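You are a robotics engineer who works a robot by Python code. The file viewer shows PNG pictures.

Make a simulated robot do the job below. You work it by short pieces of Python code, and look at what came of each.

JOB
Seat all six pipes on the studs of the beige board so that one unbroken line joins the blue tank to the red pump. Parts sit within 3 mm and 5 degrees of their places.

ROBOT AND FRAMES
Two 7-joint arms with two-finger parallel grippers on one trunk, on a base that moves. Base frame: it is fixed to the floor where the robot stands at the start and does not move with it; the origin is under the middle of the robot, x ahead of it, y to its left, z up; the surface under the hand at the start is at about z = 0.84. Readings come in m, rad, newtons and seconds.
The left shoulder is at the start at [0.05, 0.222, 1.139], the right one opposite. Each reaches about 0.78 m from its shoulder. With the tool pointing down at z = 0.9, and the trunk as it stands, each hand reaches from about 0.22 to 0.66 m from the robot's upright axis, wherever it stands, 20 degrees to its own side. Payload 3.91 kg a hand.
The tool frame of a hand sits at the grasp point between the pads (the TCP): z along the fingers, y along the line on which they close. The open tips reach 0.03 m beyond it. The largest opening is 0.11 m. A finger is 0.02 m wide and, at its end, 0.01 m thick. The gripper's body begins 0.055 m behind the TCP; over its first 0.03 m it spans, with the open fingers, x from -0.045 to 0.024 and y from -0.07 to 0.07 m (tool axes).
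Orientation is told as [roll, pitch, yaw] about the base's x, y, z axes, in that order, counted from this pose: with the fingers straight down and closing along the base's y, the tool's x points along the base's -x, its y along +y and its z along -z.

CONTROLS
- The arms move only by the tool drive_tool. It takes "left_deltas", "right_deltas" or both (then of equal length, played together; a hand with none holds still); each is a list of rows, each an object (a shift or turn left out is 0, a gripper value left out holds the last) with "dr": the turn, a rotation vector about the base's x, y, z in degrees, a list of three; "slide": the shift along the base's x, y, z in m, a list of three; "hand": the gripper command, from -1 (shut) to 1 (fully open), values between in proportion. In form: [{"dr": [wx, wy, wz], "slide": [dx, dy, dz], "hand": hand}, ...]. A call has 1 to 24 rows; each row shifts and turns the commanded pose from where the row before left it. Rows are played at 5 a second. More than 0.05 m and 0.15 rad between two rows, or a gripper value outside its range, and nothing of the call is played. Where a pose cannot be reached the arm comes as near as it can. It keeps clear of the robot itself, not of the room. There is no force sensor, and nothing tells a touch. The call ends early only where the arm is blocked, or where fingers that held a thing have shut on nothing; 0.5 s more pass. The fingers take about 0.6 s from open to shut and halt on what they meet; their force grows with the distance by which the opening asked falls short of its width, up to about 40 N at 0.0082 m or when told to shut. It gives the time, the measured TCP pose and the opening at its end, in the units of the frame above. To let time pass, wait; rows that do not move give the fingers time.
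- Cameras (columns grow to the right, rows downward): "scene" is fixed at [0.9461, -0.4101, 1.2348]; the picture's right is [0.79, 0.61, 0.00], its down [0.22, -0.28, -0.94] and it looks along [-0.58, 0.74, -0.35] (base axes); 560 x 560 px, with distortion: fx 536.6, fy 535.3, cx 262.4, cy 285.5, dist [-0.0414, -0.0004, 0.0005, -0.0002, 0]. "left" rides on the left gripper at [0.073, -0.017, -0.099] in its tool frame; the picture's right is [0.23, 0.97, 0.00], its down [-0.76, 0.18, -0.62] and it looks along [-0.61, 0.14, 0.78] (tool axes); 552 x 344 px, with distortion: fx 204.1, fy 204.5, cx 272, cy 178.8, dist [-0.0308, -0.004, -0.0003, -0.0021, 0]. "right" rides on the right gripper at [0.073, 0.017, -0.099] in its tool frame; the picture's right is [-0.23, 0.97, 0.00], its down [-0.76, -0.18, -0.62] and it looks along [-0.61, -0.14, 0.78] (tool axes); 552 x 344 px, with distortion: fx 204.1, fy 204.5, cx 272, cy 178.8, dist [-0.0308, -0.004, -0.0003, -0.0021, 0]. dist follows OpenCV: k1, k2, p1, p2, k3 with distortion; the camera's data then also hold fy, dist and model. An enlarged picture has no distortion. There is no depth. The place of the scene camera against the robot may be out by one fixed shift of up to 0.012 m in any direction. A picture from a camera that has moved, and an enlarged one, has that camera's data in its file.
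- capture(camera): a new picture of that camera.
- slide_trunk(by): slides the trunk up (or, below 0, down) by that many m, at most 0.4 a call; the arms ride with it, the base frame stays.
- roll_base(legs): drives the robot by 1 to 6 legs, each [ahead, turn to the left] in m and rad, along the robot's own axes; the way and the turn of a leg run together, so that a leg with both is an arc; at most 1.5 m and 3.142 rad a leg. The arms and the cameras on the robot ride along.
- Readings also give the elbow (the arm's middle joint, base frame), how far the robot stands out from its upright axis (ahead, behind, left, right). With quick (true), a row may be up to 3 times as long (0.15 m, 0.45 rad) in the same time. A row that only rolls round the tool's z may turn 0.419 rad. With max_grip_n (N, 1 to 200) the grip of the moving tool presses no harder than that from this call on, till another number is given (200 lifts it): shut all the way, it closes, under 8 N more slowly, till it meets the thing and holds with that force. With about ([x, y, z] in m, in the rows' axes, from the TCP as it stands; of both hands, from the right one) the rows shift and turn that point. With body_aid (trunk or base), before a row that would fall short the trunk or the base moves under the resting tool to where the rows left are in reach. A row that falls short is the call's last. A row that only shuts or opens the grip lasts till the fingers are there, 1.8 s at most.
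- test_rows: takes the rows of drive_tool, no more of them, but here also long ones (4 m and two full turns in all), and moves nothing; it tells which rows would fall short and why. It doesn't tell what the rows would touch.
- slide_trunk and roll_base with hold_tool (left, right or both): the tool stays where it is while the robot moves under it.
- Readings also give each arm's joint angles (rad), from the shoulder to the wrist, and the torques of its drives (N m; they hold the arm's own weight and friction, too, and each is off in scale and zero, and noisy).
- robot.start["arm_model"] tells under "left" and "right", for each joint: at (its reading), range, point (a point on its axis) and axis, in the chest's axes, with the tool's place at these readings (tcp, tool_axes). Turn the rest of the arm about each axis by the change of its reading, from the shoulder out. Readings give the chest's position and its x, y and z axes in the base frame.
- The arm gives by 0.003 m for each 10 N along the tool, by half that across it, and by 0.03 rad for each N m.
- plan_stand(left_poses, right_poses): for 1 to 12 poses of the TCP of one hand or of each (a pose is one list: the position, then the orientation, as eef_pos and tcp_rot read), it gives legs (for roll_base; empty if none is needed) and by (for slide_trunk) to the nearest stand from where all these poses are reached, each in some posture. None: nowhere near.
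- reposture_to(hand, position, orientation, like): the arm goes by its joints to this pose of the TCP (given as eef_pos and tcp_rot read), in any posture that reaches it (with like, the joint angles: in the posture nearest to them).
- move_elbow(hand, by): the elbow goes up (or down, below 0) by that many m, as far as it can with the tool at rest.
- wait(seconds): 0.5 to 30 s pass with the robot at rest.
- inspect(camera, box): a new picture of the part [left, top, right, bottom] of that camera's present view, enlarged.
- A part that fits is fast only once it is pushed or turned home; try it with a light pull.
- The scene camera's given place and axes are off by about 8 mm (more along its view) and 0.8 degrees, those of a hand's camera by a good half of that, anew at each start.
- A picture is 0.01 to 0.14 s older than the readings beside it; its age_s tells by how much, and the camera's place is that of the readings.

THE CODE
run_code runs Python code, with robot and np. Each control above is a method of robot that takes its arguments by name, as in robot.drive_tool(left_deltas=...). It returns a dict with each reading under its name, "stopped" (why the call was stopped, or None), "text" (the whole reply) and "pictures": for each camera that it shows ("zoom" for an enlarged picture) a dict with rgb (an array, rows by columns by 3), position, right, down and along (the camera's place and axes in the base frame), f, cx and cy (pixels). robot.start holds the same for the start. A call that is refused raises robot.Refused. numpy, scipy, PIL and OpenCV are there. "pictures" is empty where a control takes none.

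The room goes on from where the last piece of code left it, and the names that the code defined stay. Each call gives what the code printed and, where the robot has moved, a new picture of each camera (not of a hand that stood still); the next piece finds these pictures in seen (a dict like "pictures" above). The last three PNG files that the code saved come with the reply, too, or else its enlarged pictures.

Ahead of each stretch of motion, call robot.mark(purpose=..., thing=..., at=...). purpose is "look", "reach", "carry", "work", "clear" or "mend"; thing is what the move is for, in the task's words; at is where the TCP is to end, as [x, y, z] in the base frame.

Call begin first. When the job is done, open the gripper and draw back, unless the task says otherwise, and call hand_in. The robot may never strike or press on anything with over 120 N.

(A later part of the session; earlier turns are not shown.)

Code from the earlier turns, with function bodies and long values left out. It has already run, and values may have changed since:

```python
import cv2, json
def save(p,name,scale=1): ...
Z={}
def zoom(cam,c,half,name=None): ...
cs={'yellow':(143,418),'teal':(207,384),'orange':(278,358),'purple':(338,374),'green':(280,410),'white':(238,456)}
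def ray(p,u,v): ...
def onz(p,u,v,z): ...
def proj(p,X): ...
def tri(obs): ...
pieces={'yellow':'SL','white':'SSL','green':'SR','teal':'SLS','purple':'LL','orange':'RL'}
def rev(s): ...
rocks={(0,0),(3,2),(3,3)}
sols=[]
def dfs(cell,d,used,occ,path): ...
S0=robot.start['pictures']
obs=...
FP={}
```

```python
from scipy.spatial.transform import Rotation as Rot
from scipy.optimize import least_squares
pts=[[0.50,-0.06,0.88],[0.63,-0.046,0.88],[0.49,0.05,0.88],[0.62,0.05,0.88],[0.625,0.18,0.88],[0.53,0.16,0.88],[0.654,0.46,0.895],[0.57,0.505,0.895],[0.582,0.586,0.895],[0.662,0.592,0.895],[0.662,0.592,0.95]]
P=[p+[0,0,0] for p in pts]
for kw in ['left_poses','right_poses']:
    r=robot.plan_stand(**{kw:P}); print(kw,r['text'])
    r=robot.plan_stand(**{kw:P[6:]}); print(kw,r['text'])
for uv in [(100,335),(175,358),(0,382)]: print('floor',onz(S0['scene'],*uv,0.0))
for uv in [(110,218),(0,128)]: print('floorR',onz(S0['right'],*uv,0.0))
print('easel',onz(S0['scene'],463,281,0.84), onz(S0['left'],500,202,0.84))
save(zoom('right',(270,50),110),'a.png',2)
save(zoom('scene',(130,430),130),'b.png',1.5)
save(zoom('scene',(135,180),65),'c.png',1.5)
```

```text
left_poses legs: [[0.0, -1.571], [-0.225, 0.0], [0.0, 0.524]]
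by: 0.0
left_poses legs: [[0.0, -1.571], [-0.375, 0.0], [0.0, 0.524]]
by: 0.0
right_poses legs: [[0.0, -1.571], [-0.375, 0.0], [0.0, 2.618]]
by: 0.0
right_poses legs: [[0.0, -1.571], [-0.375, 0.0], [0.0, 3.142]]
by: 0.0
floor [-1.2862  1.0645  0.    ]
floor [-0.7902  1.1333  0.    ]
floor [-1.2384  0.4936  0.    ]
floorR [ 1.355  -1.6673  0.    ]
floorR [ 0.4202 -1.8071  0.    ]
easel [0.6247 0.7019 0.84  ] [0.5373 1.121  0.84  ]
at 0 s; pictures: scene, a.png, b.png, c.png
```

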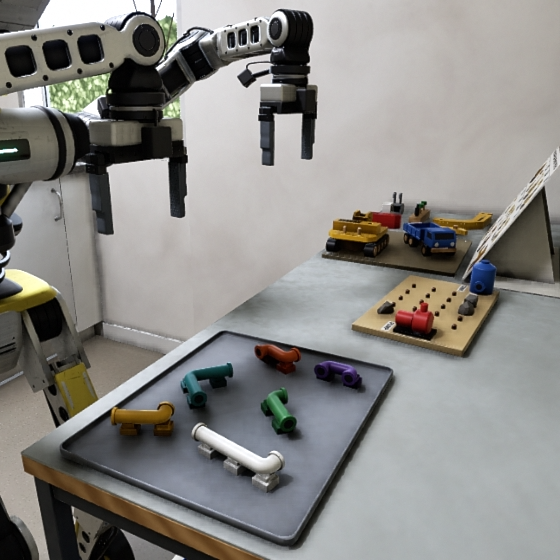

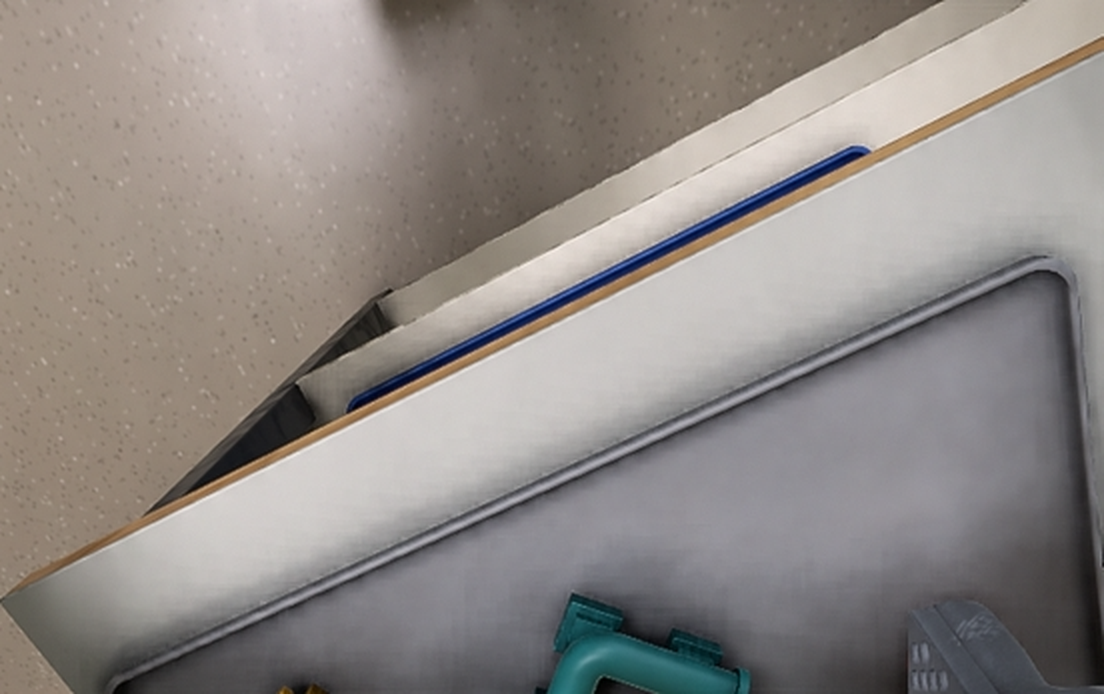

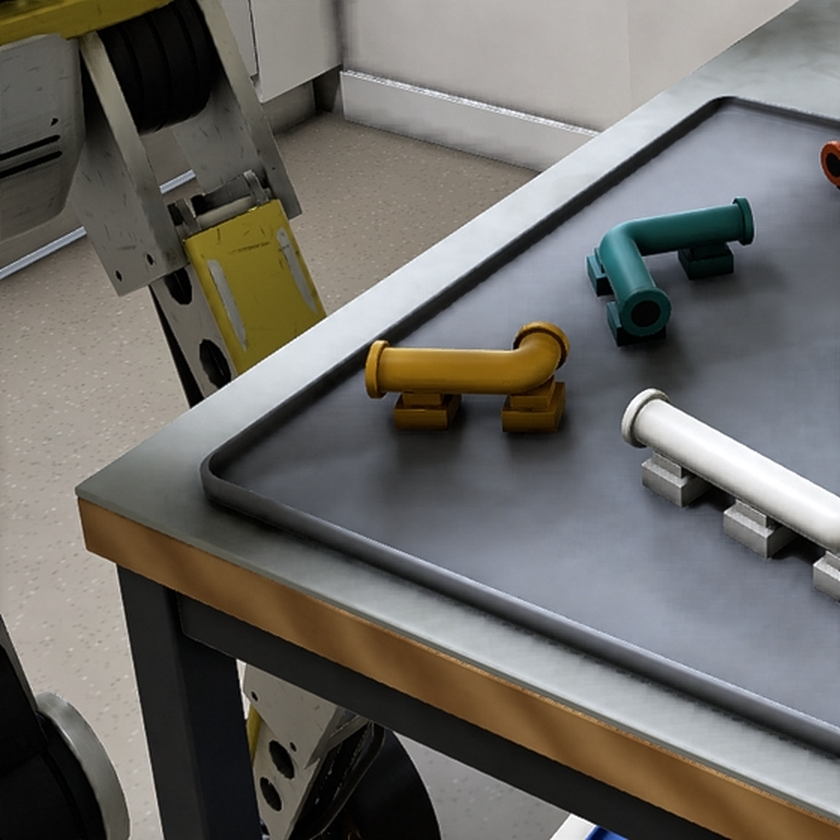

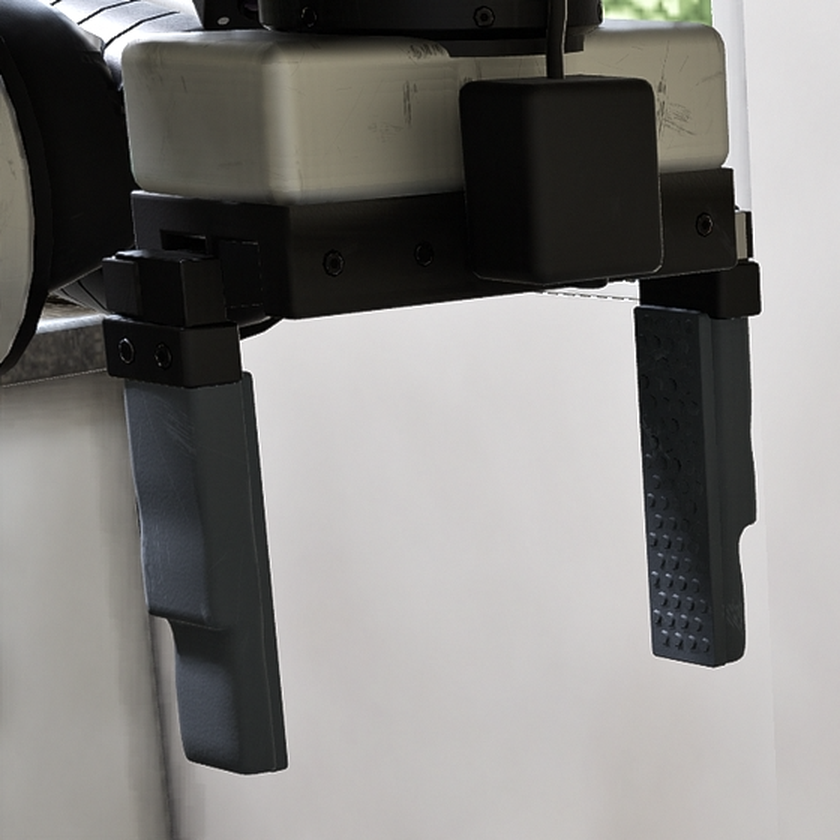

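```python
from scipy import ndimage as ndi
D0=dict(pitch=.04,a=.010,h1=.009,b=.007,h2=.0145,r=.008,H=.022,Rb=.012,rf=.0105,e1=.0165,e2=.0195,rb=.0055,rs=.004,hs=.006,rs2=.0028,hs2=.0075)
def rz(a): c,s=np.cos(a),np.sin(a); return np.array([[c,-s,0],[s,c,0],[0,0,1.]])
EZ=np.array([0,0,1.])
def layout(sh,D):
    c=np.zeros(3); d=np.array([1.,0,0]); out=[]
    for ch in sh:
        do=d if ch=='S' else (np.array([-d[1],d[0],0]) if ch=='L' else np.array([d[1],-d[0],0]))
        out.append((c,d,do)); d=do; c=c+d*D['pitch']
    return out
def centerline(sh,D,n=5):
    L=layout(sh,D); P=[];T=[]; s=(np.arange(n)+.5)/n
    for k,(c,di,do) in enumerate(L):
        a=D['e1'] if k==0 else D['pitch']/2; b=D['e1'] if k==len(L)-1 else D['pitch']/2
        c=c+EZ*D['H']
        if di@do>.5:
            s2=(np.arange(4*n)+.5)/(4*n); P.append(c+np.outer(-a+(a+b)*s2,di)); T.append(np.tile(di,(4*n,1)))
        else:
            R=D['Rb']; P.append(c+np.outer(-a+(a-R)*s,di)); T.append(np.tile(di,(n,1)))
            th=(np.arange(2*n)+.5)/(2*n)*np.pi/2; o=c-di*R+do*R
            P.append(o+R*(np.outer(np.sin(th),di)-np.outer(np.cos(th),do))); T.append(np.outer(np.cos(th),di)+np.outer(np.sin(th),do))
            P.append(c+np.outer(R+(b-R)*s,do)); T.append(np.tile(do,(n,1)))
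    return np.vstack(P),np.vstack(T)
def ends(sh,D):
    L=layout(sh,D); return [(L[0][0]+EZ*D['H'],-L[0][1]),(L[-1][0]+EZ*D['H'],L[-1][2])]
def unit(v): return v/np.linalg.norm(v,axis=-1,keepdims=True)
# returns points, tangents, kind (0 none,1 silhouette,2 black disc), outward hint
def pipe_edges(sh,D,cam):
    Ps=[];Ts=[];Ks=[];Ns=[]
    C,T=centerline(sh,D); v=cam-C; vp=v-(v*T).sum(1,keepdims=True)*T; d=np.linalg.norm(vp,axis=1,keepdims=True); e1=vp/d; e2=np.cross(T,e1); q=np.minimum(D['r']/d,1)
    for sg in(1,-1):
        n=q*e1+sg*np.sqrt(1-q*q)*e2; Ps.append(C+D['r']*n);Ts.append(T);Ks.append(np.ones(len(C)));Ns.append(n)
    th=np.arange(32)/32*2*np.pi
    for c,ax in ends(sh,D):
        u=np.cross(EZ,ax); n=np.outer(np.cos(th),u)+np.outer(np.sin(th),EZ); t=np.cross(ax,n)
        for e,sg in((D['e1'],-1),(D['e2'],1)):
            p=c+ax*e+D['rf']*n; w=unit(cam-p); f1=(w*n).sum(1); f2=sg*w@ax
            Ps.append(p);Ts.append(t);Ks.append((f1*f2<0)*1.);Ns.append(unit(n+sg*ax))
        p=c+ax*(D['e2']+.0002)+D['rb']*n; Ps.append(p);Ts.append(t);Ks.append((unit(cam-p)@ax>.3)*2.);Ns.append(n)
    s=np.linspace(-.75,.75,7)
    for c,di,do in layout(sh,D):
        for k in range(4):
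            n=rz(k*np.pi/2)[:,0]; t=rz(k*np.pi/2)[:,1]
            for z,sg in((0,-1),(D['h1'],1)):
                p=c+n*D['a']+np.outer(s*D['a'],t)+EZ*z; w=unit(cam-p)
                Ps.append(p);Ts.append(np.tile(t,(7,1)));Ks.append(((w@n)*(sg*w[:,2])<0)*1.);Ns.append(np.tile(unit(n+sg*EZ),(7,1)))
            p=c+(n+t)*D['a']+np.outer(np.linspace(.2,.8,4)*D['h1'],EZ); w=unit(cam-p)
            Ps.append(p);Ts.append(np.tile(EZ,(4,1)));Ks.append(((w@n)*(w@t)<0)*1.);Ns.append(np.tile(unit(n+t),(4,1)))
    return np.vstack(Ps),np.vstack(Ts),np.concatenate(Ks),np.vstack(Ns)
def sdbox(X,c,h):
    q=np.abs(X-c)-h; return np.linalg.norm(np.maximum(q,0),axis=-1)+np.minimum(q.max(-1),0)
def sdcyl(X,c,ax,r,hh):
    w=X-c; a=w@ax; q=np.stack([np.linalg.norm(w-a[...,None]*ax,axis=-1)-r,np.abs(a)-hh],-1); return np.linalg.norm(np.maximum(q,0),axis=-1)+np.minimum(q.max(-1),0)
from scipy.spatial import cKDTree
def pipe_sdf(sh,D,X):
    C,_=centerline(sh,D,12); d=cKDTree(C).query(X.reshape(-1,3))[0].reshape(X.shape[:-1])-D['r']
    for c,ax in ends(sh,D):
        near=np.linalg.norm(X-(c+ax*D['e1']),axis=-1)<D['r']*1.5
        d=np.where(near,np.maximum(d,(X-c)@ax-D['e2']),d)
    for c,ax in ends(sh,D): d=np.minimum(d,sdcyl(X,c+ax*(D['e1']+D['e2'])/2,ax,D['rf'],(D['e2']-D['e1'])/2))
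    for c,_,_ in layout(sh,D):
        d=np.minimum(d,sdbox(X,c+EZ*D['h1']/2,np.array([D['a'],D['a'],D['h1']/2])))
        d=np.minimum(d,sdbox(X,c+EZ*D['h2']/2,np.array([D['b'],D['b'],D['h2']/2])))
    return d
STUDS=[(i,j) for i in range(4) for j in range(5) if (i,j) not in rocks]
def board_edges(D,cam):
    Ps=[];Ts=[];Ks=[];Ns=[]; th=np.arange(20)/20*2*np.pi; n=np.c_[np.cos(th),np.sin(th),0*th]; t=np.cross(EZ,n)
    nc=unit(n*(D['hs2']-D['hs'])+EZ*(D['rs']-D['rs2']))
    for i,j in STUDS:
        c=np.array([i,j,0])*D['pitch']
        for r,z,n1,n2 in((D['rs'],0,n,-EZ+0*n),(D['rs'],D['hs'],n,nc),(D['rs2'],D['hs2'],nc,EZ+0*n)):
            p=c+r*n+EZ*z; w=unit(cam-p); Ps.append(p);Ts.append(t);Ks.append(((w*n1).sum(1)*(w*n2).sum(1)<0)*1.);Ns.append(unit(n1+n2))
        v=cam-c; v[2]=0; d=np.linalg.norm(v); e1=v/d; e2=np.cross(EZ,e1); q=min(D['rs']/d,1)
        for sg in(1,-1):
            m=q*e1+sg*np.sqrt(1-q*q)*e2; Ps.append(c+D['rs']*m+np.outer([.2,.5,.8],EZ*D['hs']));Ts.append(np.tile(EZ,(3,1)));Ks.append(np.ones(3));Ns.append(np.tile(m,(3,1)))
    return np.vstack(Ps),np.vstack(Ts),np.concatenate(Ks),np.vstack(Ns)
def edges(name,D,cam): return board_edges(D,cam) if name=='board' else pipe_edges(pieces[name],D,cam)
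def T_(R,t): M=np.eye(4);M[:3,:3]=R;M[:3,3]=t;return M
def ap(M,X): return X@M[:3,:3].T+M[:3,3]
def inv(M): return np.linalg.inv(M)
def Tv(v): return T_(Rot.from_rotvec(v[3:6]).as_matrix(),v[:3])
def camT(p):
    R=np.c_[p['right'],p['down'],p['along']]; U,_,V=np.linalg.svd(R); return T_(U@V,np.array(p['position']))
def pj(p,Xc): return np.c_[p['f']*Xc[:,0]/Xc[:,2]+p['cx'],p['f']*Xc[:,1]/Xc[:,2]+p['cy']]
def pose2(a,b,sh):
    E=[c+ax*D0['e2'] for c,ax in ends(sh,D0)]; v=E[1]-E[0]; w=b-a
    y=np.arctan2(w[1],w[0])-np.arctan2(v[1],v[0]); t=(a+b)/2-rz(y)@(E[0]+E[1])/2; return np.r_[t,y]
FP['orange_b']=np.array([.5540,.1770,.8603])
OB={'white':pose2(FP['white_s'],FP['white_b'],'SSL'),'yellow':pose2(FP['yellow_s'],FP['yellow_b'],'SL'),'green':pose2(FP['green_s'],FP['green_b'],'SR'),
'teal':pose2(FP['teal_b'],FP['teal_a'],'SLS'),'purple':pose2(FP['purple_b'],FP['purple_a'],'LL'),'orange':pose2(FP['orange_a'],FP['orange_b'],'RL')}
by=np.radians(5.1); OB['board']=np.r_[np.array([.6562,.4309,.851])-rz(by)@[.08,0,0],by]
def OT(o): return T_(rz(o[3]),o[:3])
def centre(name,D=D0): return np.array([.06,.08,0]) if name=='board' else np.mean([c+ax*.01 for c,ax in ends(pieces[name],D)]+[l[0]+EZ*.01 for l in layout(pieces[name],D)],axis=0)
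for k in OB: print(k,OB[k][:3],np.degrees(OB[k][3]))
VIEWS=[]
for k in cs: VIEWS.append(dict(p=Z['s_'+k],cam='scene',st='s',obj=k))
for n in('sb1','sb2'): VIEWS.append(dict(p=Z[n],cam='scene',st='s',obj='board'))
for n in('lb1','lb2'): VIEWS.append(dict(p=Z[n],cam='left',st='l0',obj='board'))
VIEWS.append(dict(p=Z['rb'],cam='right',st='r0',obj='board'))
for cam,st,names in(('left','l0',['yellow','teal','white','green','orange']),('right','r0',['yellow','teal','white','green','purple'])):
    for k in names:
        VIEWS.append(dict(p=zoom(cam,proj(S0[cam],ap(OT(OB[k]),centre(k)))[0],46),cam=cam,st=st,obj=k))
Z['lf1']=zoom('left',(165,140),46);Z['lf2']=zoom('left',(355,175),46)
Z['sl']=zoom('scene',(287,125),47); Z['sr']=zoom('scene',(135,180),65)
save(np.vstack([Z['lf1']['rgb'],Z['lf2']['rgb']]),'a.png',2); save(Z['sl'],'b.png',2)
```

```text
white [ 0.5901 -0.0423  0.8399] -3.948432148716569
yellow [ 0.4869 -0.0727  0.8392] 35.86609782609409
green [0.6279 0.0408 0.8383] 148.091227033281
teal [0.4959 0.0703 0.8387] -122.28650034075413
purple [0.6425 0.1864 0.8367] -259.9031482743873
orange [0.5104 0.1675 0.8383] 76.2265875770876
board [0.5765 0.4238 0.851 ] 5.1
at 0 s; pictures: a.png, b.png
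```

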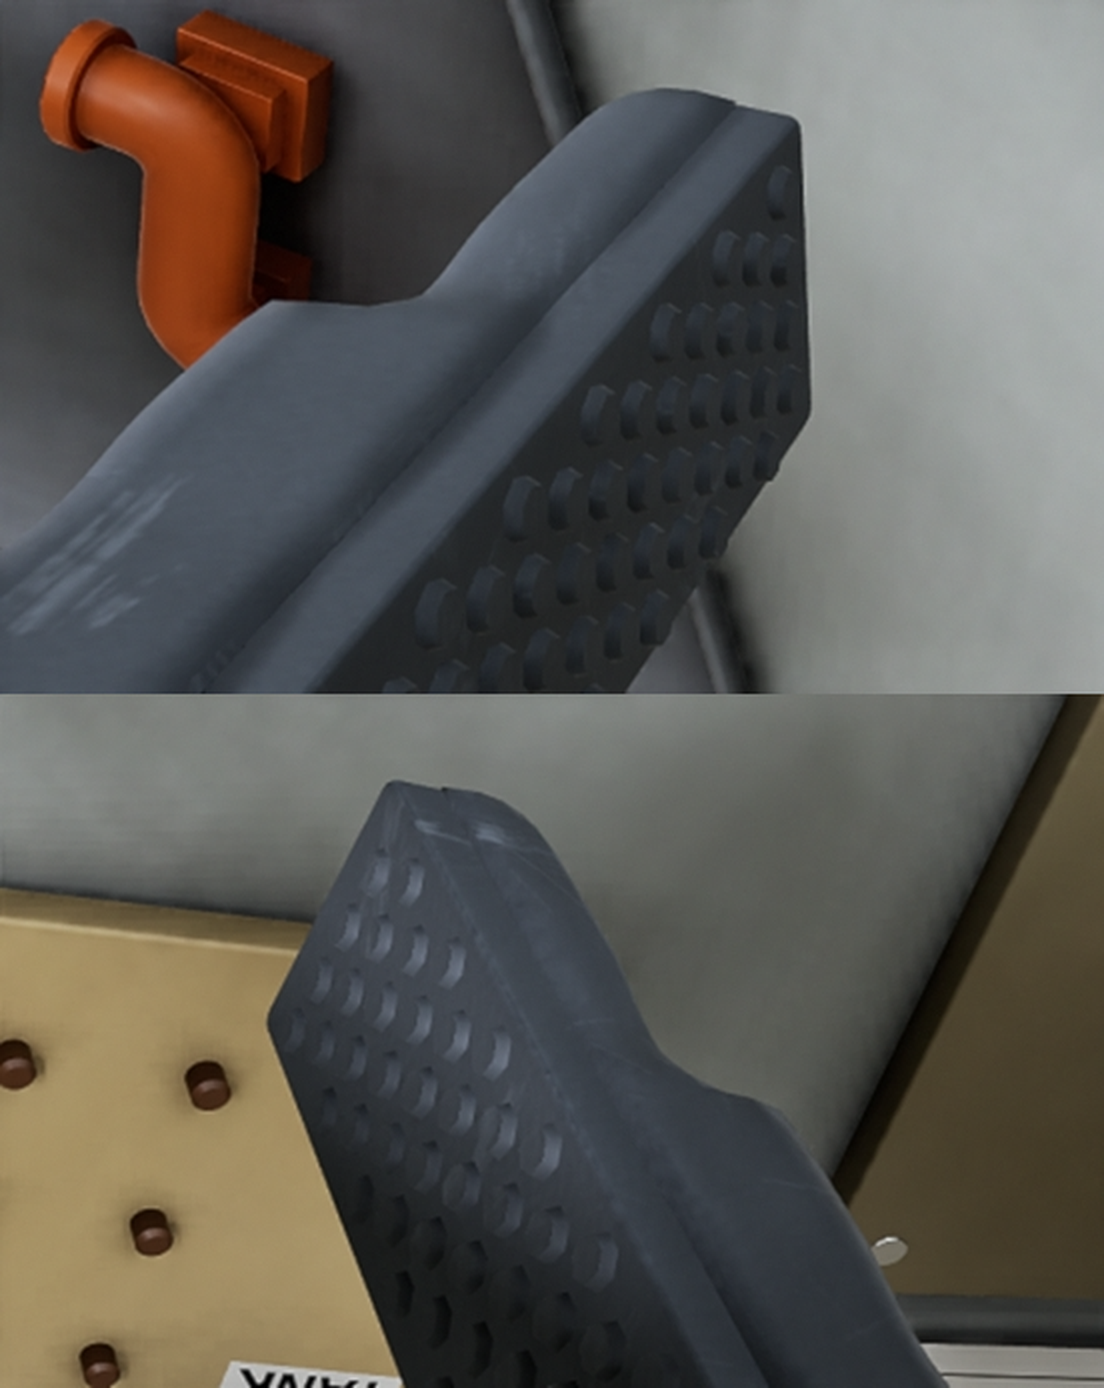

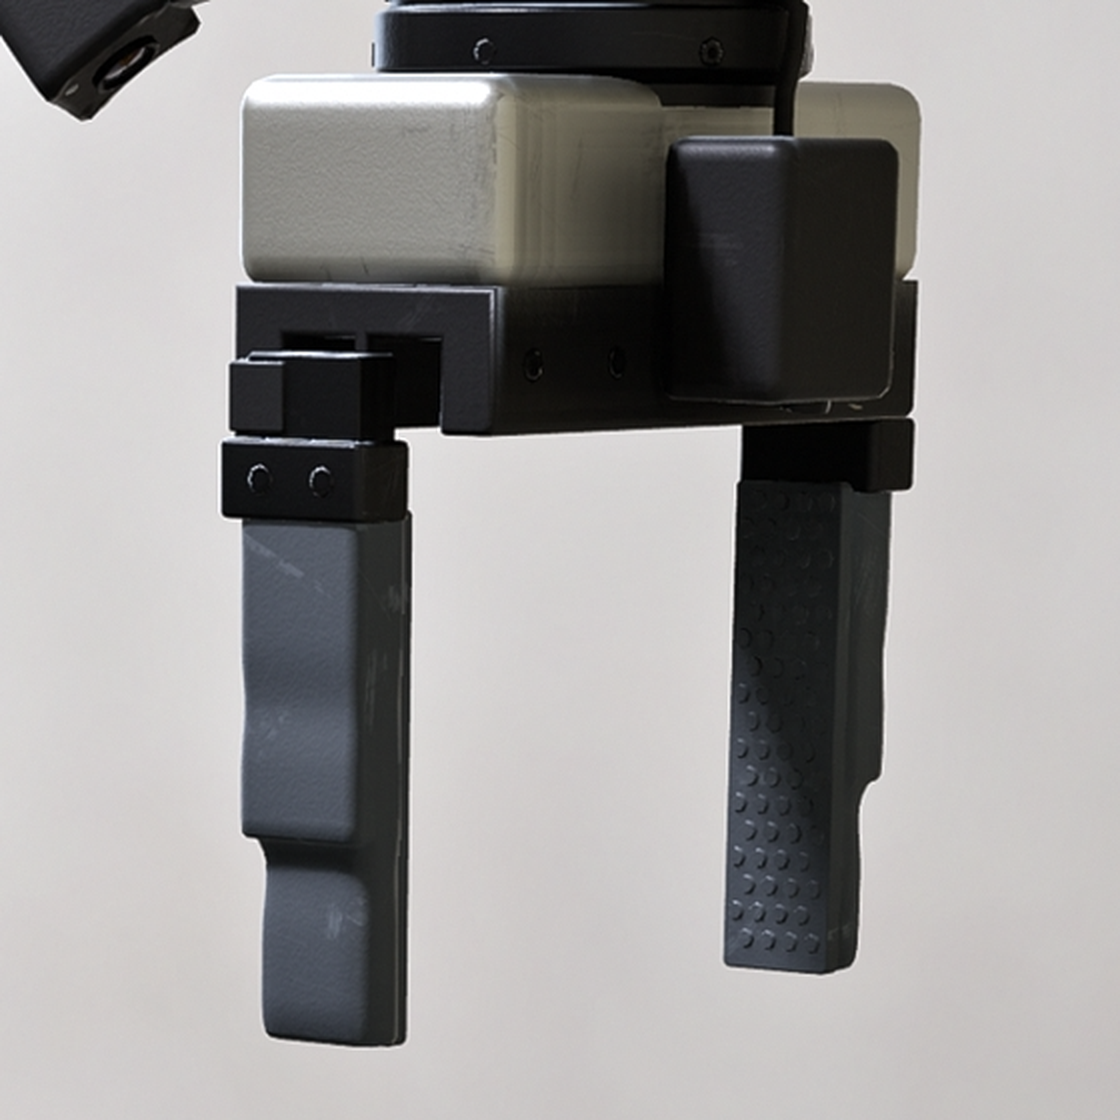

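```python
def cmask(rgb,name):
    im=cv2.GaussianBlur(rgb,(0,0),.8).astype(np.float32)/255; h,s,v=cv2.split(cv2.cvtColor(im,cv2.COLOR_RGB2HSV))
    hd=lambda c: np.abs((h-c+180)%360-180)
    if name=='yellow': m=(hd(38)<12)&(s>.68)
    elif name=='teal': m=(hd(183)<18)&(s>.38)
    elif name=='green': m=(hd(132)<28)&(s>.35)
    elif name=='purple': m=(hd(268)<22)&(s>.36)
    elif name=='orange': m=(hd(16)<12)&(s>.66)
    elif name=='white': m=(s<.2)&(v>.25)&(im[...,0]>=im[...,2]+.004)
    elif name=='board': m=(v<.42)&(hd(15)<20)
    elif name=='black': m=(v<.2)&(s<.5)
    return m.astype(np.float32)
def visible(name,D,P,N,cam):
    if name=='board': return np.ones(len(P),bool)
    w=unit(cam-P); s=np.r_[np.arange(.002,.03,.0015),np.arange(.03,.1,.003)]
    X=(P+N*.0008)[:,None]+w[:,None]*s[None,:,None]
    return (pipe_sdf(pieces[name],D,X).min(1)>.0002)&(pipe_sdf(pieces[name],D,P+N*.0008)>.0002)
def model2d(v,D):
    p=v['p'];T=v['T'];cam=inv(T)[:3,3]
    P,Tn,K,N=edges(v['obj'],D,cam); idx=np.where(K>0)[0]
    idx=idx[visible(v['obj'],D,P[idx],N[idx],cam)]
    if v.get('occ') is not None: idx=idx[~v['occ'](ap(T,P[idx]))]
    u=pj(p,ap(T,P[idx])); t=unit(pj(p,ap(T,P[idx]+Tn[idx]*1e-4))-u); n=np.c_[-t[:,1],t[:,0]]
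    n*=np.sign(((pj(p,ap(T,P[idx]+N[idx]*1e-4))-u)*n).sum(1))[:,None]
    H,W=p['rgb'].shape[:2]; ok=(u[:,0]>4)&(u[:,0]<W-5)&(u[:,1]>4)&(u[:,1]<H-5)
    return idx[ok],u[ok],n[ok],K[idx][ok]
def samp(im,U): return cv2.remap(im,U[...,0].astype(np.float32),U[...,1].astype(np.float32),cv2.INTER_LINEAR,borderMode=cv2.BORDER_REPLICATE)
def prep(v):
    if 'm' not in v:
        v['m']=cmask(v['p']['rgb'],v['obj']); v['im']=cv2.GaussianBlur(v['p']['rgb'].astype(np.float32),(0,0),.7); v['mb']=cmask(v['p']['rgb'],'black')
def coarse(v,D,R=60):
    prep(v); idx,u,n,K=model2d(v,D); u=u[K==1];n=n[K==1]
    if len(u)<10: return
    m=cv2.GaussianBlur(v['m'],(0,0),1.5); g=np.arange(-R,R+1,2.); S=np.stack(np.meshgrid(g,g),-1).reshape(-1,2)
    sc=(samp(m,S[:,None]+(u-3*n)[None])-samp(m,S[:,None]+(u+3*n)[None])).mean(1); s=S[sc.argmax()]
    c=ap(v['T'],centre(v['obj'])); v['T']=v['T'].copy(); v['T'][:2,3]+=s*c[2]/v['p']['f']; return s,sc.max()
def match(v,D,L):
    prep(v); idx,u,n,K=model2d(v,D)
    if len(idx)==0: v['M']=(idx,u,n); return
    s=np.arange(-L-4,L+4.01,.5); t=np.c_[n[:,1],-n[:,0]]
    U=u[:,None]+n[:,None]*s[None,:,None]
    I=sum(samp(v['im'],U+k*t[:,None]) for k in(-1.5,0,1.5))/3
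    m=np.where((K==2)[:,None],samp(v['mb'],U),samp(v['m'],U))
    g=np.linalg.norm(I[:,2:]-I[:,:-2],axis=2); g=np.pad(g,((0,0),(1,1)))
    ins=(np.roll(m,4,1)+np.roll(m,6,1)+np.roll(m,8,1))/3; out=(np.roll(m,-4,1)+np.roll(m,-6,1)+np.roll(m,-8,1))/3
    pk=(g>=np.roll(g,1,1))&(g>=np.roll(g,-1,1))
    sc=g*pk*ins*(1-.8*out)*np.exp(-.5*(s/(L*.8))**2); sc[:,:8]=0; sc[:,-8:]=0
    k=sc.argmax(1); r=np.arange(len(k)); ok=sc[r,k]>3.5
    kk=np.clip(k[:,None]+np.arange(-3,4),0,len(s)-1); w=np.maximum(g[r[:,None],kk]-.5*g[r,k][:,None],0)+1e-9; sp=(s[kk]*w).sum(1)/w.sum(1)
    v['M']=(idx[ok],(u+n*sp[:,None])[ok],n[ok])
def resid(v,D,T):
    idx,q,n=v['M']; P=edges(v['obj'],D,inv(T)[:3,3])[0][idx]
    return ((pj(v['p'],ap(T,P))-q)*n).sum(1)
def local(v,D,Ls=(9,5,3),sig=(.02,.15)):
    C=T_(np.eye(3),centre(v['obj'])); Ci=inv(C)
    for L in Ls:
        match(v,D,L); T0=v['T']
        if len(v['M'][0])<12: return None
        idx,q,n=v['M']; P=edges(v['obj'],D,inv(T0)[:3,3])[0][idx]
        f=lambda x: np.r_[((pj(v['p'],ap(T0@C@Tv(x)@Ci,P))-q)*n).sum(1),x[:3]/sig[0]*10,x[3:]/sig[1]*10]
        o=least_squares(f,np.zeros(6),loss='soft_l1' if L>4 else 'cauchy',f_scale=1.,x_scale=[.001]*3+[.02]*3); v['T']=T0@C@Tv(o.x)@Ci
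    r=resid(v,D,v['T']); return len(r),round(float(np.median(np.abs(r))),2)
def draw(v,D,T=None,sc=1,im=None):
    vv=dict(v); 
    if T is not None: vv['T']=T
    if im is None: im=cv2.resize(v['p']['rgb'],None,fx=sc,fy=sc,interpolation=cv2.INTER_CUBIC)
    idx,u,n,K=model2d(vv,D)
    for a,i in zip(u,idx): cv2.circle(im,tuple(np.round(((a+.5)*sc-.5)*16).astype(int).tolist()),16,(255,0,255) if ('M' in v and i in v['M'][0]) else (0,255,255),-1,cv2.LINE_AA,4)
    return im
D=dict(D0)
for v in VIEWS:
    v['T']=inv(camT(v['p']))@OT(OB[v['obj']]); c=coarse(v,D); print(v['cam'],v['obj'],c,local(v,D))
def sheet(ims,nc):
    H=max(i.shape[0] for i in ims);W=max(i.shape[1] for i in ims); nr=-(-len(ims)//nc); S=np.zeros((H*nr,W*nc,3),np.uint8)
    for k,i in enumerate(ims): S[k//nc*H:k//nc*H+i.shape[0],k%nc*W:k%nc*W+i.shape[1]]=i
    return S
save(sheet([draw(v,D) for v in VIEWS[:8]],3),'a.png'); save(sheet([draw(v,D) for v in VIEWS[8:]],3),'b.png')
```

```text
scene yellow (array([-30.,  22.]), np.float32(0.3148159)) (85, 0.79)
scene teal (array([-14.,   8.]), np.float32(0.43196362)) (178, 0.81)
scene orange (array([-8.,  2.]), np.float32(0.35460773)) (94, 0.47)
scene purple (array([-4.,  4.]), np.float32(0.40538478)) (82, 0.68)
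scene green (array([-10.,   8.]), np.float32(0.34357446)) (104, 0.61)
scene white (array([-12.,  22.]), np.float32(0.20931074)) (96, 0.34)
scene board (array([ 2., 12.]), np.float32(0.6097274)) (238, 0.16)
scene board (array([ 2., 12.]), np.float32(0.61190134)) (292, 0.16)
left board (array([-2.,  4.]), np.float32(0.8926544)) (305, 0.11)
left board (array([0., 4.]), np.float32(0.90008914)) (364, 0.1)
right board (array([4., 2.]), np.float32(0.7939516)) (404, 0.2)
left yellow (array([ 0., 10.]), np.float32(0.45069414)) (99, 0.45)
left teal (array([2., 8.]), np.float32(0.42868763)) (166, 0.32)
left white (array([-2.,  8.]), np.float32(0.24098061)) (96, 0.31)
left green (array([-2.,  4.]), np.float32(0.468491)) (128, 0.59)
left orange (array([6., 4.]), np.float32(0.37305638)) (103, 0.59)
right yellow (array([ 8., -2.]), np.float32(0.44611034)) (142, 0.47)
right teal (array([ 8., -4.]), np.float32(0.5483876)) (201, 0.51)
right white (array([ 0., -6.]), np.float32(0.4843737)) (178, 0.27)
right green (array([ 4., -6.]), np.float32(0.53309894)) (152, 0.48)
right purple (array([4., 0.]), np.float32(0.35446236)) (104, 0.62)
at 0 s; pictures: a.png, b.png
```

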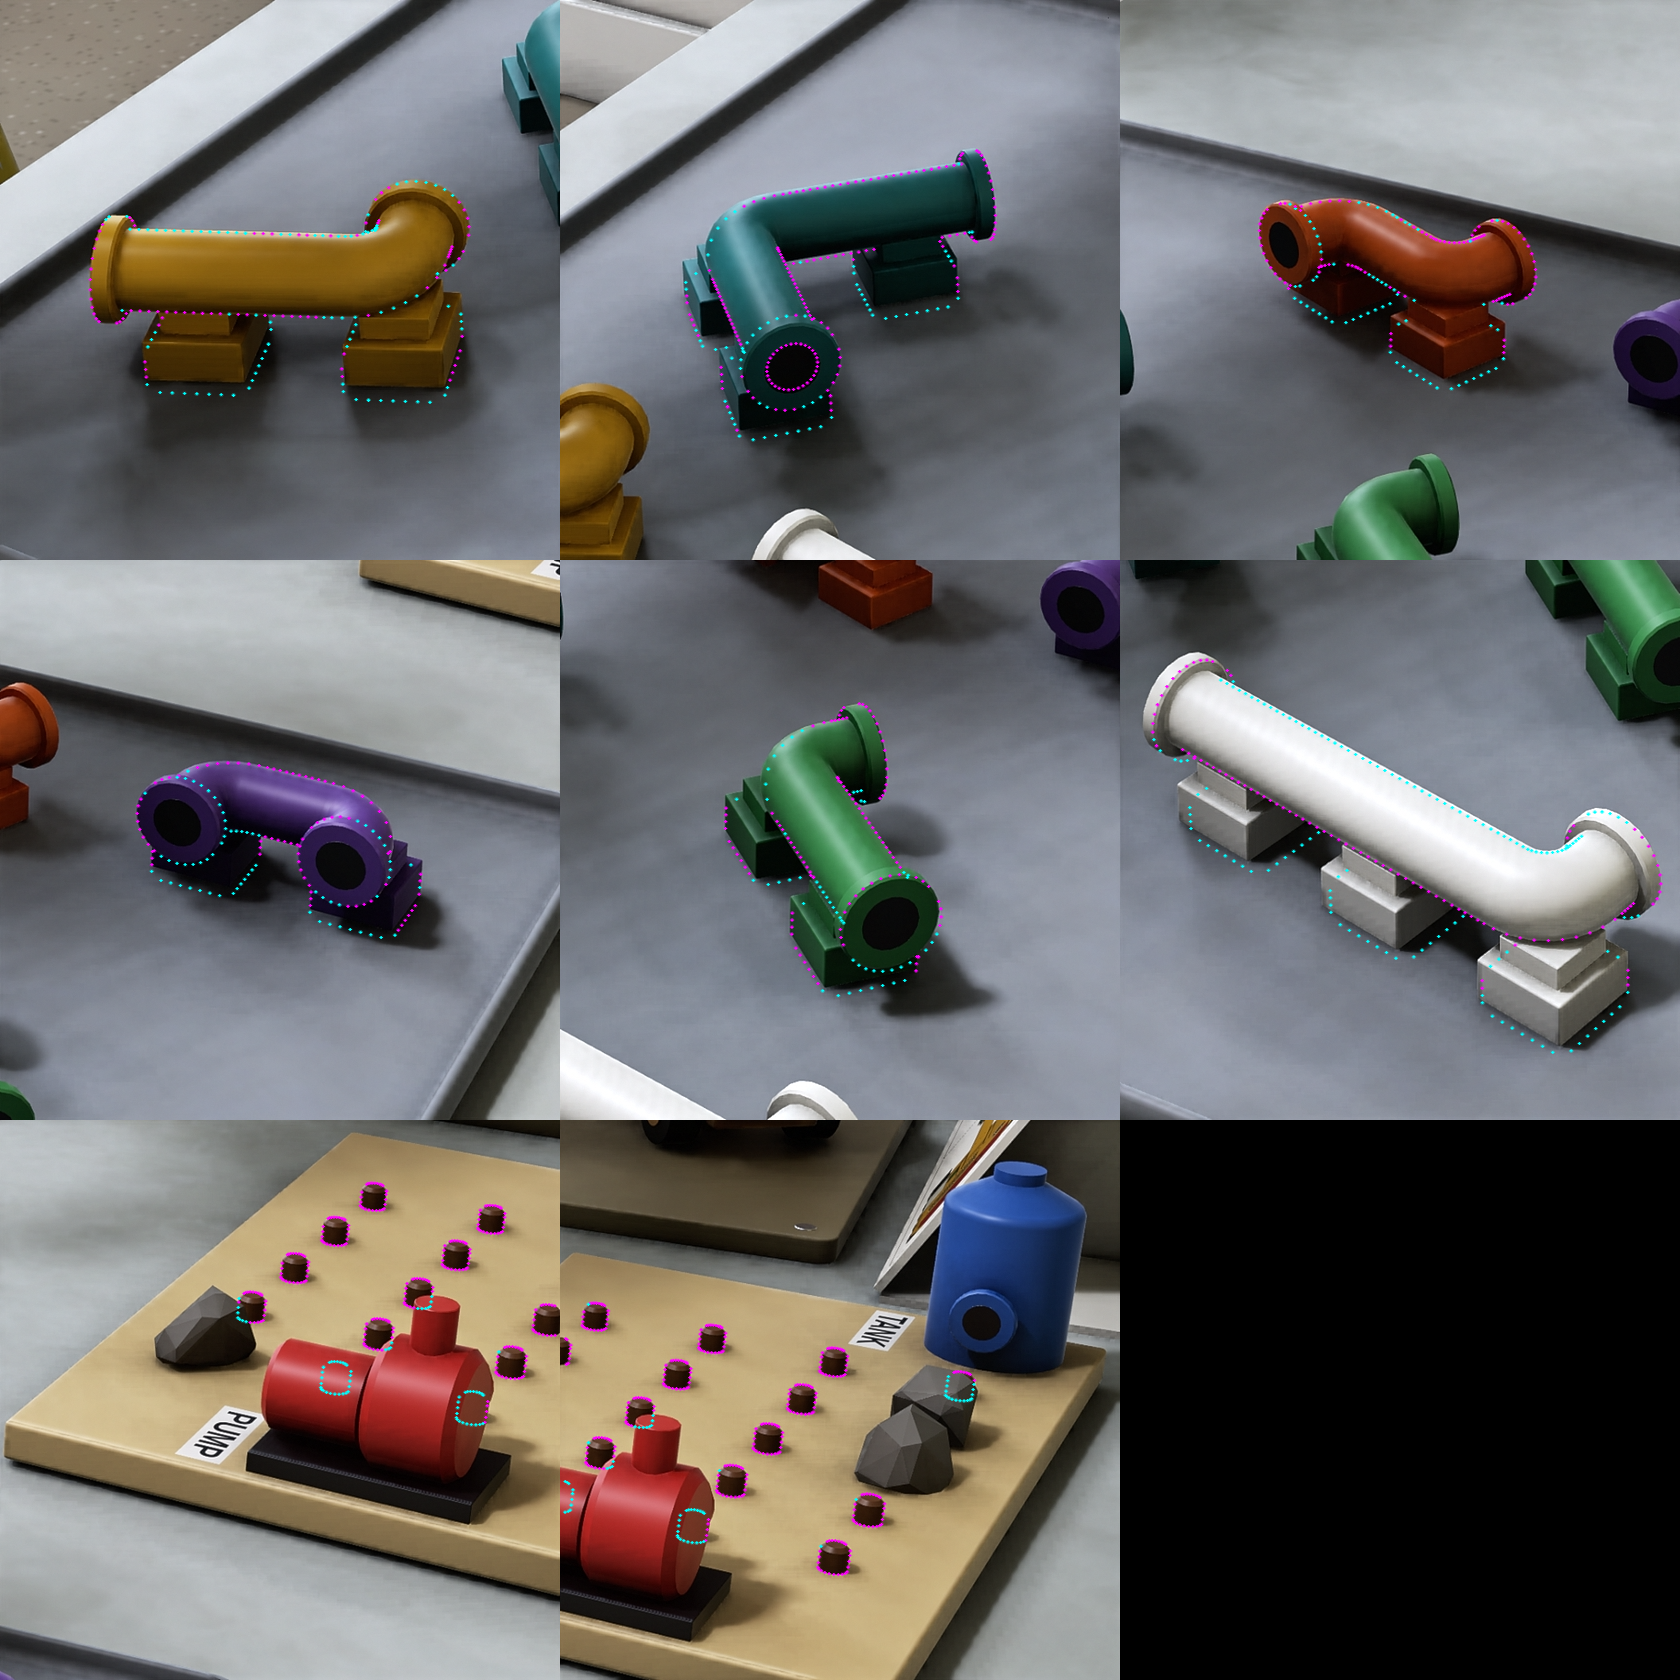

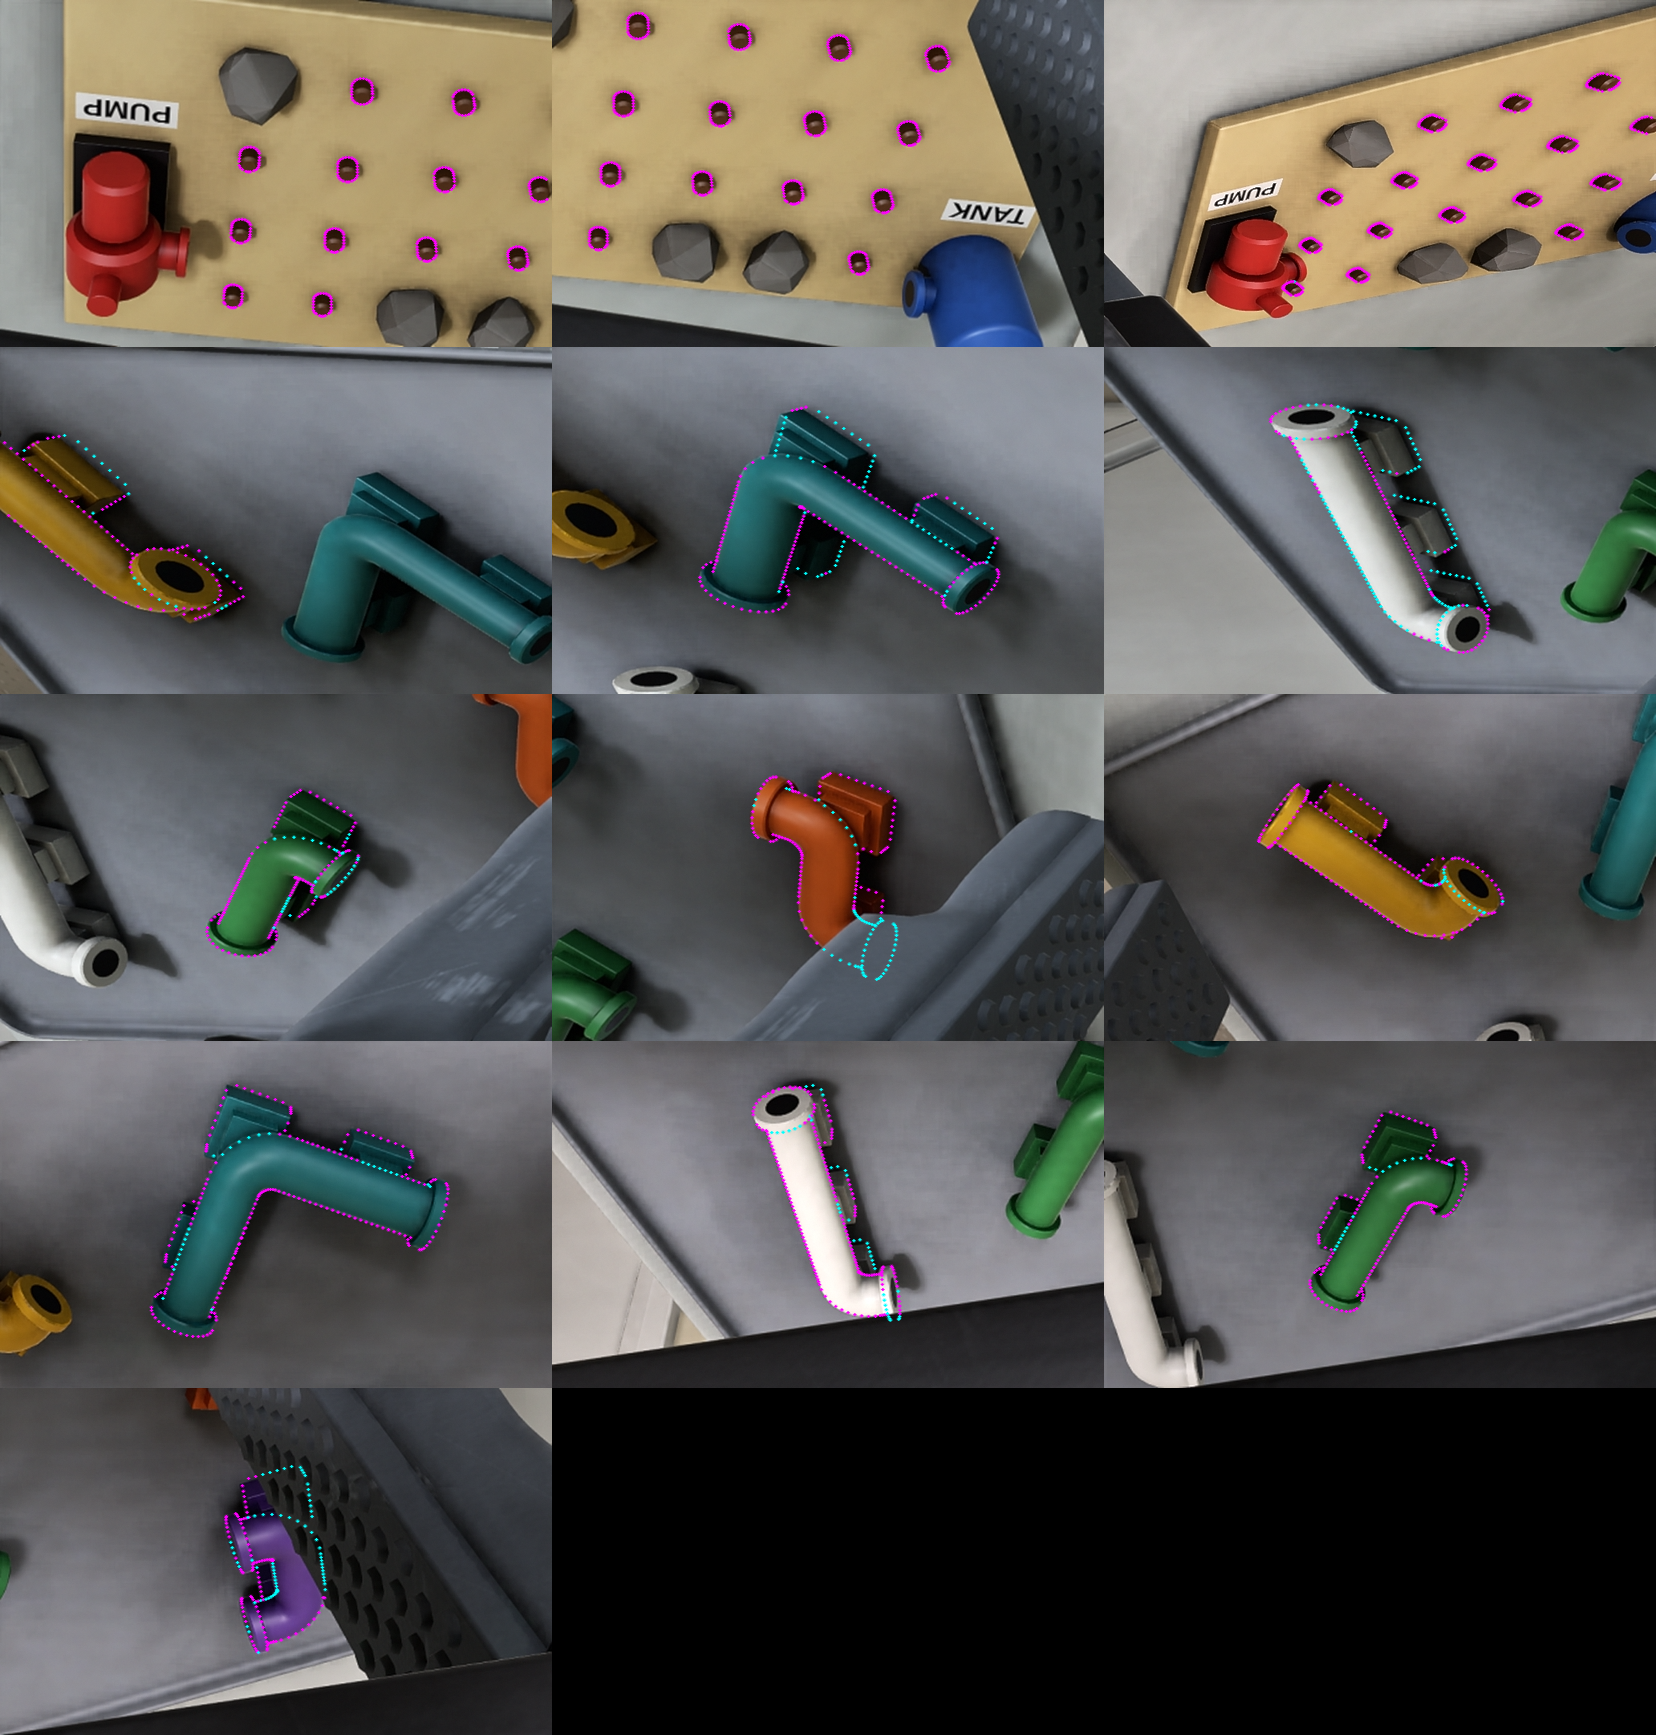

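```python
import time
def model2d(v,D):
    p=v['p'];T=v['T'];cam=inv(T)[:3,3]
    P,Tn,K,N=edges(v['obj'],D,cam); idx=np.where(K>0)[0]
    Nv=np.where((K==2)[:,None],np.cross(N,Tn),N)
    idx=idx[visible(v['obj'],D,P[idx],Nv[idx],cam)]
    if v.get('occ') is not None: idx=idx[~v['occ'](ap(T,P[idx]))]
    u=pj(p,ap(T,P[idx])); t=unit(pj(p,ap(T,P[idx]+Tn[idx]*1e-4))-u); n=np.c_[-t[:,1],t[:,0]]
    n*=np.sign(((pj(p,ap(T,P[idx]+N[idx]*1e-4))-u)*n).sum(1))[:,None]
    H,W=p['rgb'].shape[:2]; ok=(u[:,0]>4)&(u[:,0]<W-5)&(u[:,1]>4)&(u[:,1]<H-5)
    return idx[ok],u[ok],n[ok],K[idx][ok]
_cm=cmask
def cmask(rgb,name):
    if name=='white':
        im=cv2.GaussianBlur(rgb,(0,0),.8).astype(np.float32)/255; h,s,v=cv2.split(cv2.cvtColor(im,cv2.COLOR_RGB2HSV))
        return ((s<.22)&(((v>.2)&(im[...,1]>=im[...,2]+.004))|(v>.7))).astype(np.float32)
    if name=='yellow':
        im=cv2.GaussianBlur(rgb,(0,0),.8).astype(np.float32)/255; h,s,v=cv2.split(cv2.cvtColor(im,cv2.COLOR_RGB2HSV))
        return ((np.abs(h-39)<13)&(s>.6)).astype(np.float32)
    return _cm(rgb,name)
R0=np.diag([-1.,1,-1])
def toolT(r,h='left'): return T_(Rot.from_euler('xyz',r[h+'_tcp_rot']).as_matrix()@R0,np.array(r[h+'_eef_pos']))
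HE={h:inv(toolT(robot.start,h))@camT(S0[h]) for h in('left','right')}
print(HE, robot.start['left_tcp_rot'])
tip=lambda sx,sy,w=.11: np.array([sx*.0097,sy*w/2,.03])
PT_L=[(Z['lf1'],(800/2,119/2),tip(1,-1)),(Z['lf1'],(812/2,416/2),tip(-1,-1)),(Z['lf2'],(390/2,84/2),tip(1,1)),(Z['lf2'],(266/2,327/2),tip(-1,1))]
PT_S=[(Z['sl'],(724/2,968/2),ap(toolT(robot.start),tip(1,1))),(Z['sl'],(826/2,975/2),ap(toolT(robot.start),tip(-1,1))),(Z['sl'],(407/2,1045/2),ap(toolT(robot.start),tip(-1,-1))),
(Z['sr'],(653/1.5,656/1.5),ap(toolT(robot.start,'right'),tip(1,1))),(Z['sr'],(714/1.5,667/1.5),ap(toolT(robot.start,'right'),tip(-1,1))),(Z['sr'],(289/1.5,769/1.5),ap(toolT(robot.start,'right'),tip(-1,-1)))]
for p,u,X in PT_L: print(pj(p,ap(inv(HE['left']),X[None]))[0]-u)
for p,u,X in PT_S: print(proj(p,X)[0]-u)
D=dict(D0);D['H']=.02;D['h1']=.009;D['h2']=.0135;D['rf']=.0103
for v in VIEWS:
    v.pop('m',None); v['T']=inv(camT(v['p']))@OT(OB[v['obj']]); coarse(v,D); local(v,D,(9,5))
names=list(pieces); dk=['a','h1','r','H','Rb','rf','e1','e2','rb','rs','hs','rs2','hs2']
def unpack(x):
    d=dict(D); d.update(zip(dk,x[:13])); C={'scene':x[13:19],'left':x[19:25],'right':x[25:31]}
    O={k:np.r_[x[32+3*i:34+3*i],x[31],x[34+3*i]] for i,k in enumerate(names)}; O['board']=x[50:54]; return d,C,O
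def fg(x):
    d,C,O=unpack(x); R=[resid(v,d,inv(camT(v['p'])@Tv(C[v['cam']]))@OT(O[v['obj']])) for v in VIEWS]
    r=np.concatenate(R); r=.5*np.sign(r)*np.sqrt(np.log1p((r/SC)**2))*SC
    e=[(pj(p,ap(inv(HE['left']@Tv(C['left'])),X[None]))[0]-u)/7 for p,u,X in PT_L]+[(pj(p,ap(inv(camT(p)@Tv(C['scene'])),X[None]))[0]-u)/4 for p,u,X in PT_S]
    return np.r_[r,np.concatenate(e),C['scene']/np.r_[[.008]*3,[.01]*3],C['left']/np.r_[[.003]*3,[.006]*3],C['right']/np.r_[[.003]*3,[.006]*3],(x[:13]-[D0[k] for k in dk])/.002]
x=np.r_[[D[k] for k in dk],np.zeros(18),.84,np.concatenate([OB[k][[0,1,3]] for k in names]),OB['board']]
t0=time.time()
for SC,L in((10,5),(1,3),(.7,3)):
    x=least_squares(fg,x,x_scale='jac',max_nfev=5).x; d,C,O=unpack(x)
    for v in VIEWS: v['T']=inv(camT(v['p'])@Tv(C[v['cam']]))@OT(O[v['obj']]); match(v,d,L)
    print(time.time()-t0)
print({k:round(a*1000,2) for k,a in d.items()}); print(C)
for k in O: print(k,O[k][:3],np.degrees(O[k][3]))
for v in VIEWS: r=resid(v,d,v['T']); print(v['cam'],v['obj'],len(r),np.median(np.abs(r)).round(2))
print(fg(x)[-51:-31])
save(sheet([draw(v,d) for v in VIEWS[:6]],3),'a.png')
```

```text
{'left': array([[ 0.2298, -0.7613, -0.6063,  0.0739],
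       [ 0.9732,  0.1783,  0.1451, -0.0168],
       [-0.0024, -0.6234,  0.7819, -0.0972],
       [ 0.    ,  0.    ,  0.    ,  1.    ]]), 'right': array([[-0.226 , -0.763 , -0.6056,  0.0727],
       [ 0.9741, -0.1774, -0.14  ,  0.0184],
       [-0.0006, -0.6216,  0.7833, -0.0977],
       [ 0.    ,  0.    ,  0.    ,  1.    ]])} [-0.002, -0.001, -0.002]
[40.6294  9.697 ]
[35.9539  9.8869]
[28.3447 11.9467]
[24.8992 10.7344]
[  6.3992 -12.7789]
[  5.4481 -11.6005]
[10.559  -9.6462]
[12.6985 -3.1687]
[13.041  -2.1615]
[23.4497 -0.7773]
9.094651937484741
19.571049451828003
28.33800458908081
{'pitch': 40.0, 'a': np.float64(9.9), 'h1': np.float64(8.67), 'b': 7.0, 'h2': 13.5, 'r': np.float64(8.02), 'H': np.float64(18.85), 'Rb': np.float64(10.04), 'rf': np.float64(10.24), 'e1': np.float64(15.44), 'e2': np.float64(19.05), 'rb': np.float64(5.92), 'rs': np.float64(3.91), 'hs': np.float64(6.09), 'rs2': np.float64(2.59), 'hs2': np.float64(7.55)}
{'scene': array([ 0.0012,  0.0069,  0.0135,  0.0127,  0.0029, -0.0035]), 'left': array([ 0.0045,  0.0019, -0.0008,  0.003 , -0.0039,  0.0036]), 'right': array([ 0.002 ,  0.0015, -0.0043, -0.0032, -0.0035, -0.0068])}
yellow [ 0.488  -0.0717  0.8442] 35.72200299131063
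white [ 0.5904 -0.0428  0.8442] -2.2448318213289324
green [0.6273 0.0428 0.8442] 147.36771780441435
teal [0.4963 0.073  0.8442] -122.53913814585707
purple [0.6429 0.1866 0.8442] -261.3806031831221
orange [0.5082 0.1724 0.8442] 76.48503714076622
board [0.5762 0.4256 0.8541] 5.150433592806754
scene yellow 110 0.22
scene teal 182 0.34
scene orange 147 0.23
scene purple 156 0.17
scene green 143 0.17
scene white 161 0.3
scene board 236 0.15
scene board 289 0.12
left board 304 0.26
left board 364 0.17
right board 403 0.11
left yellow 137 0.3
left teal 185 0.24
left white 225 0.15
left green 127 0.43
left orange 104 0.19
right yellow 191 0.26
right teal 204 0.3
right white 220 0.2
right green 148 0.24
right purple 102 0.44
[ 1.1685  0.0979  0.9755  0.1226 -0.7291 -0.1027 -0.724  -0.1578 -0.3021 -0.3205 -0.4194 -0.0523  0.2538 -0.4037 -0.6831 -0.4786 -0.4672 -0.2549
  0.3209 -0.6936]
at 0 s; pictures: a.png
```

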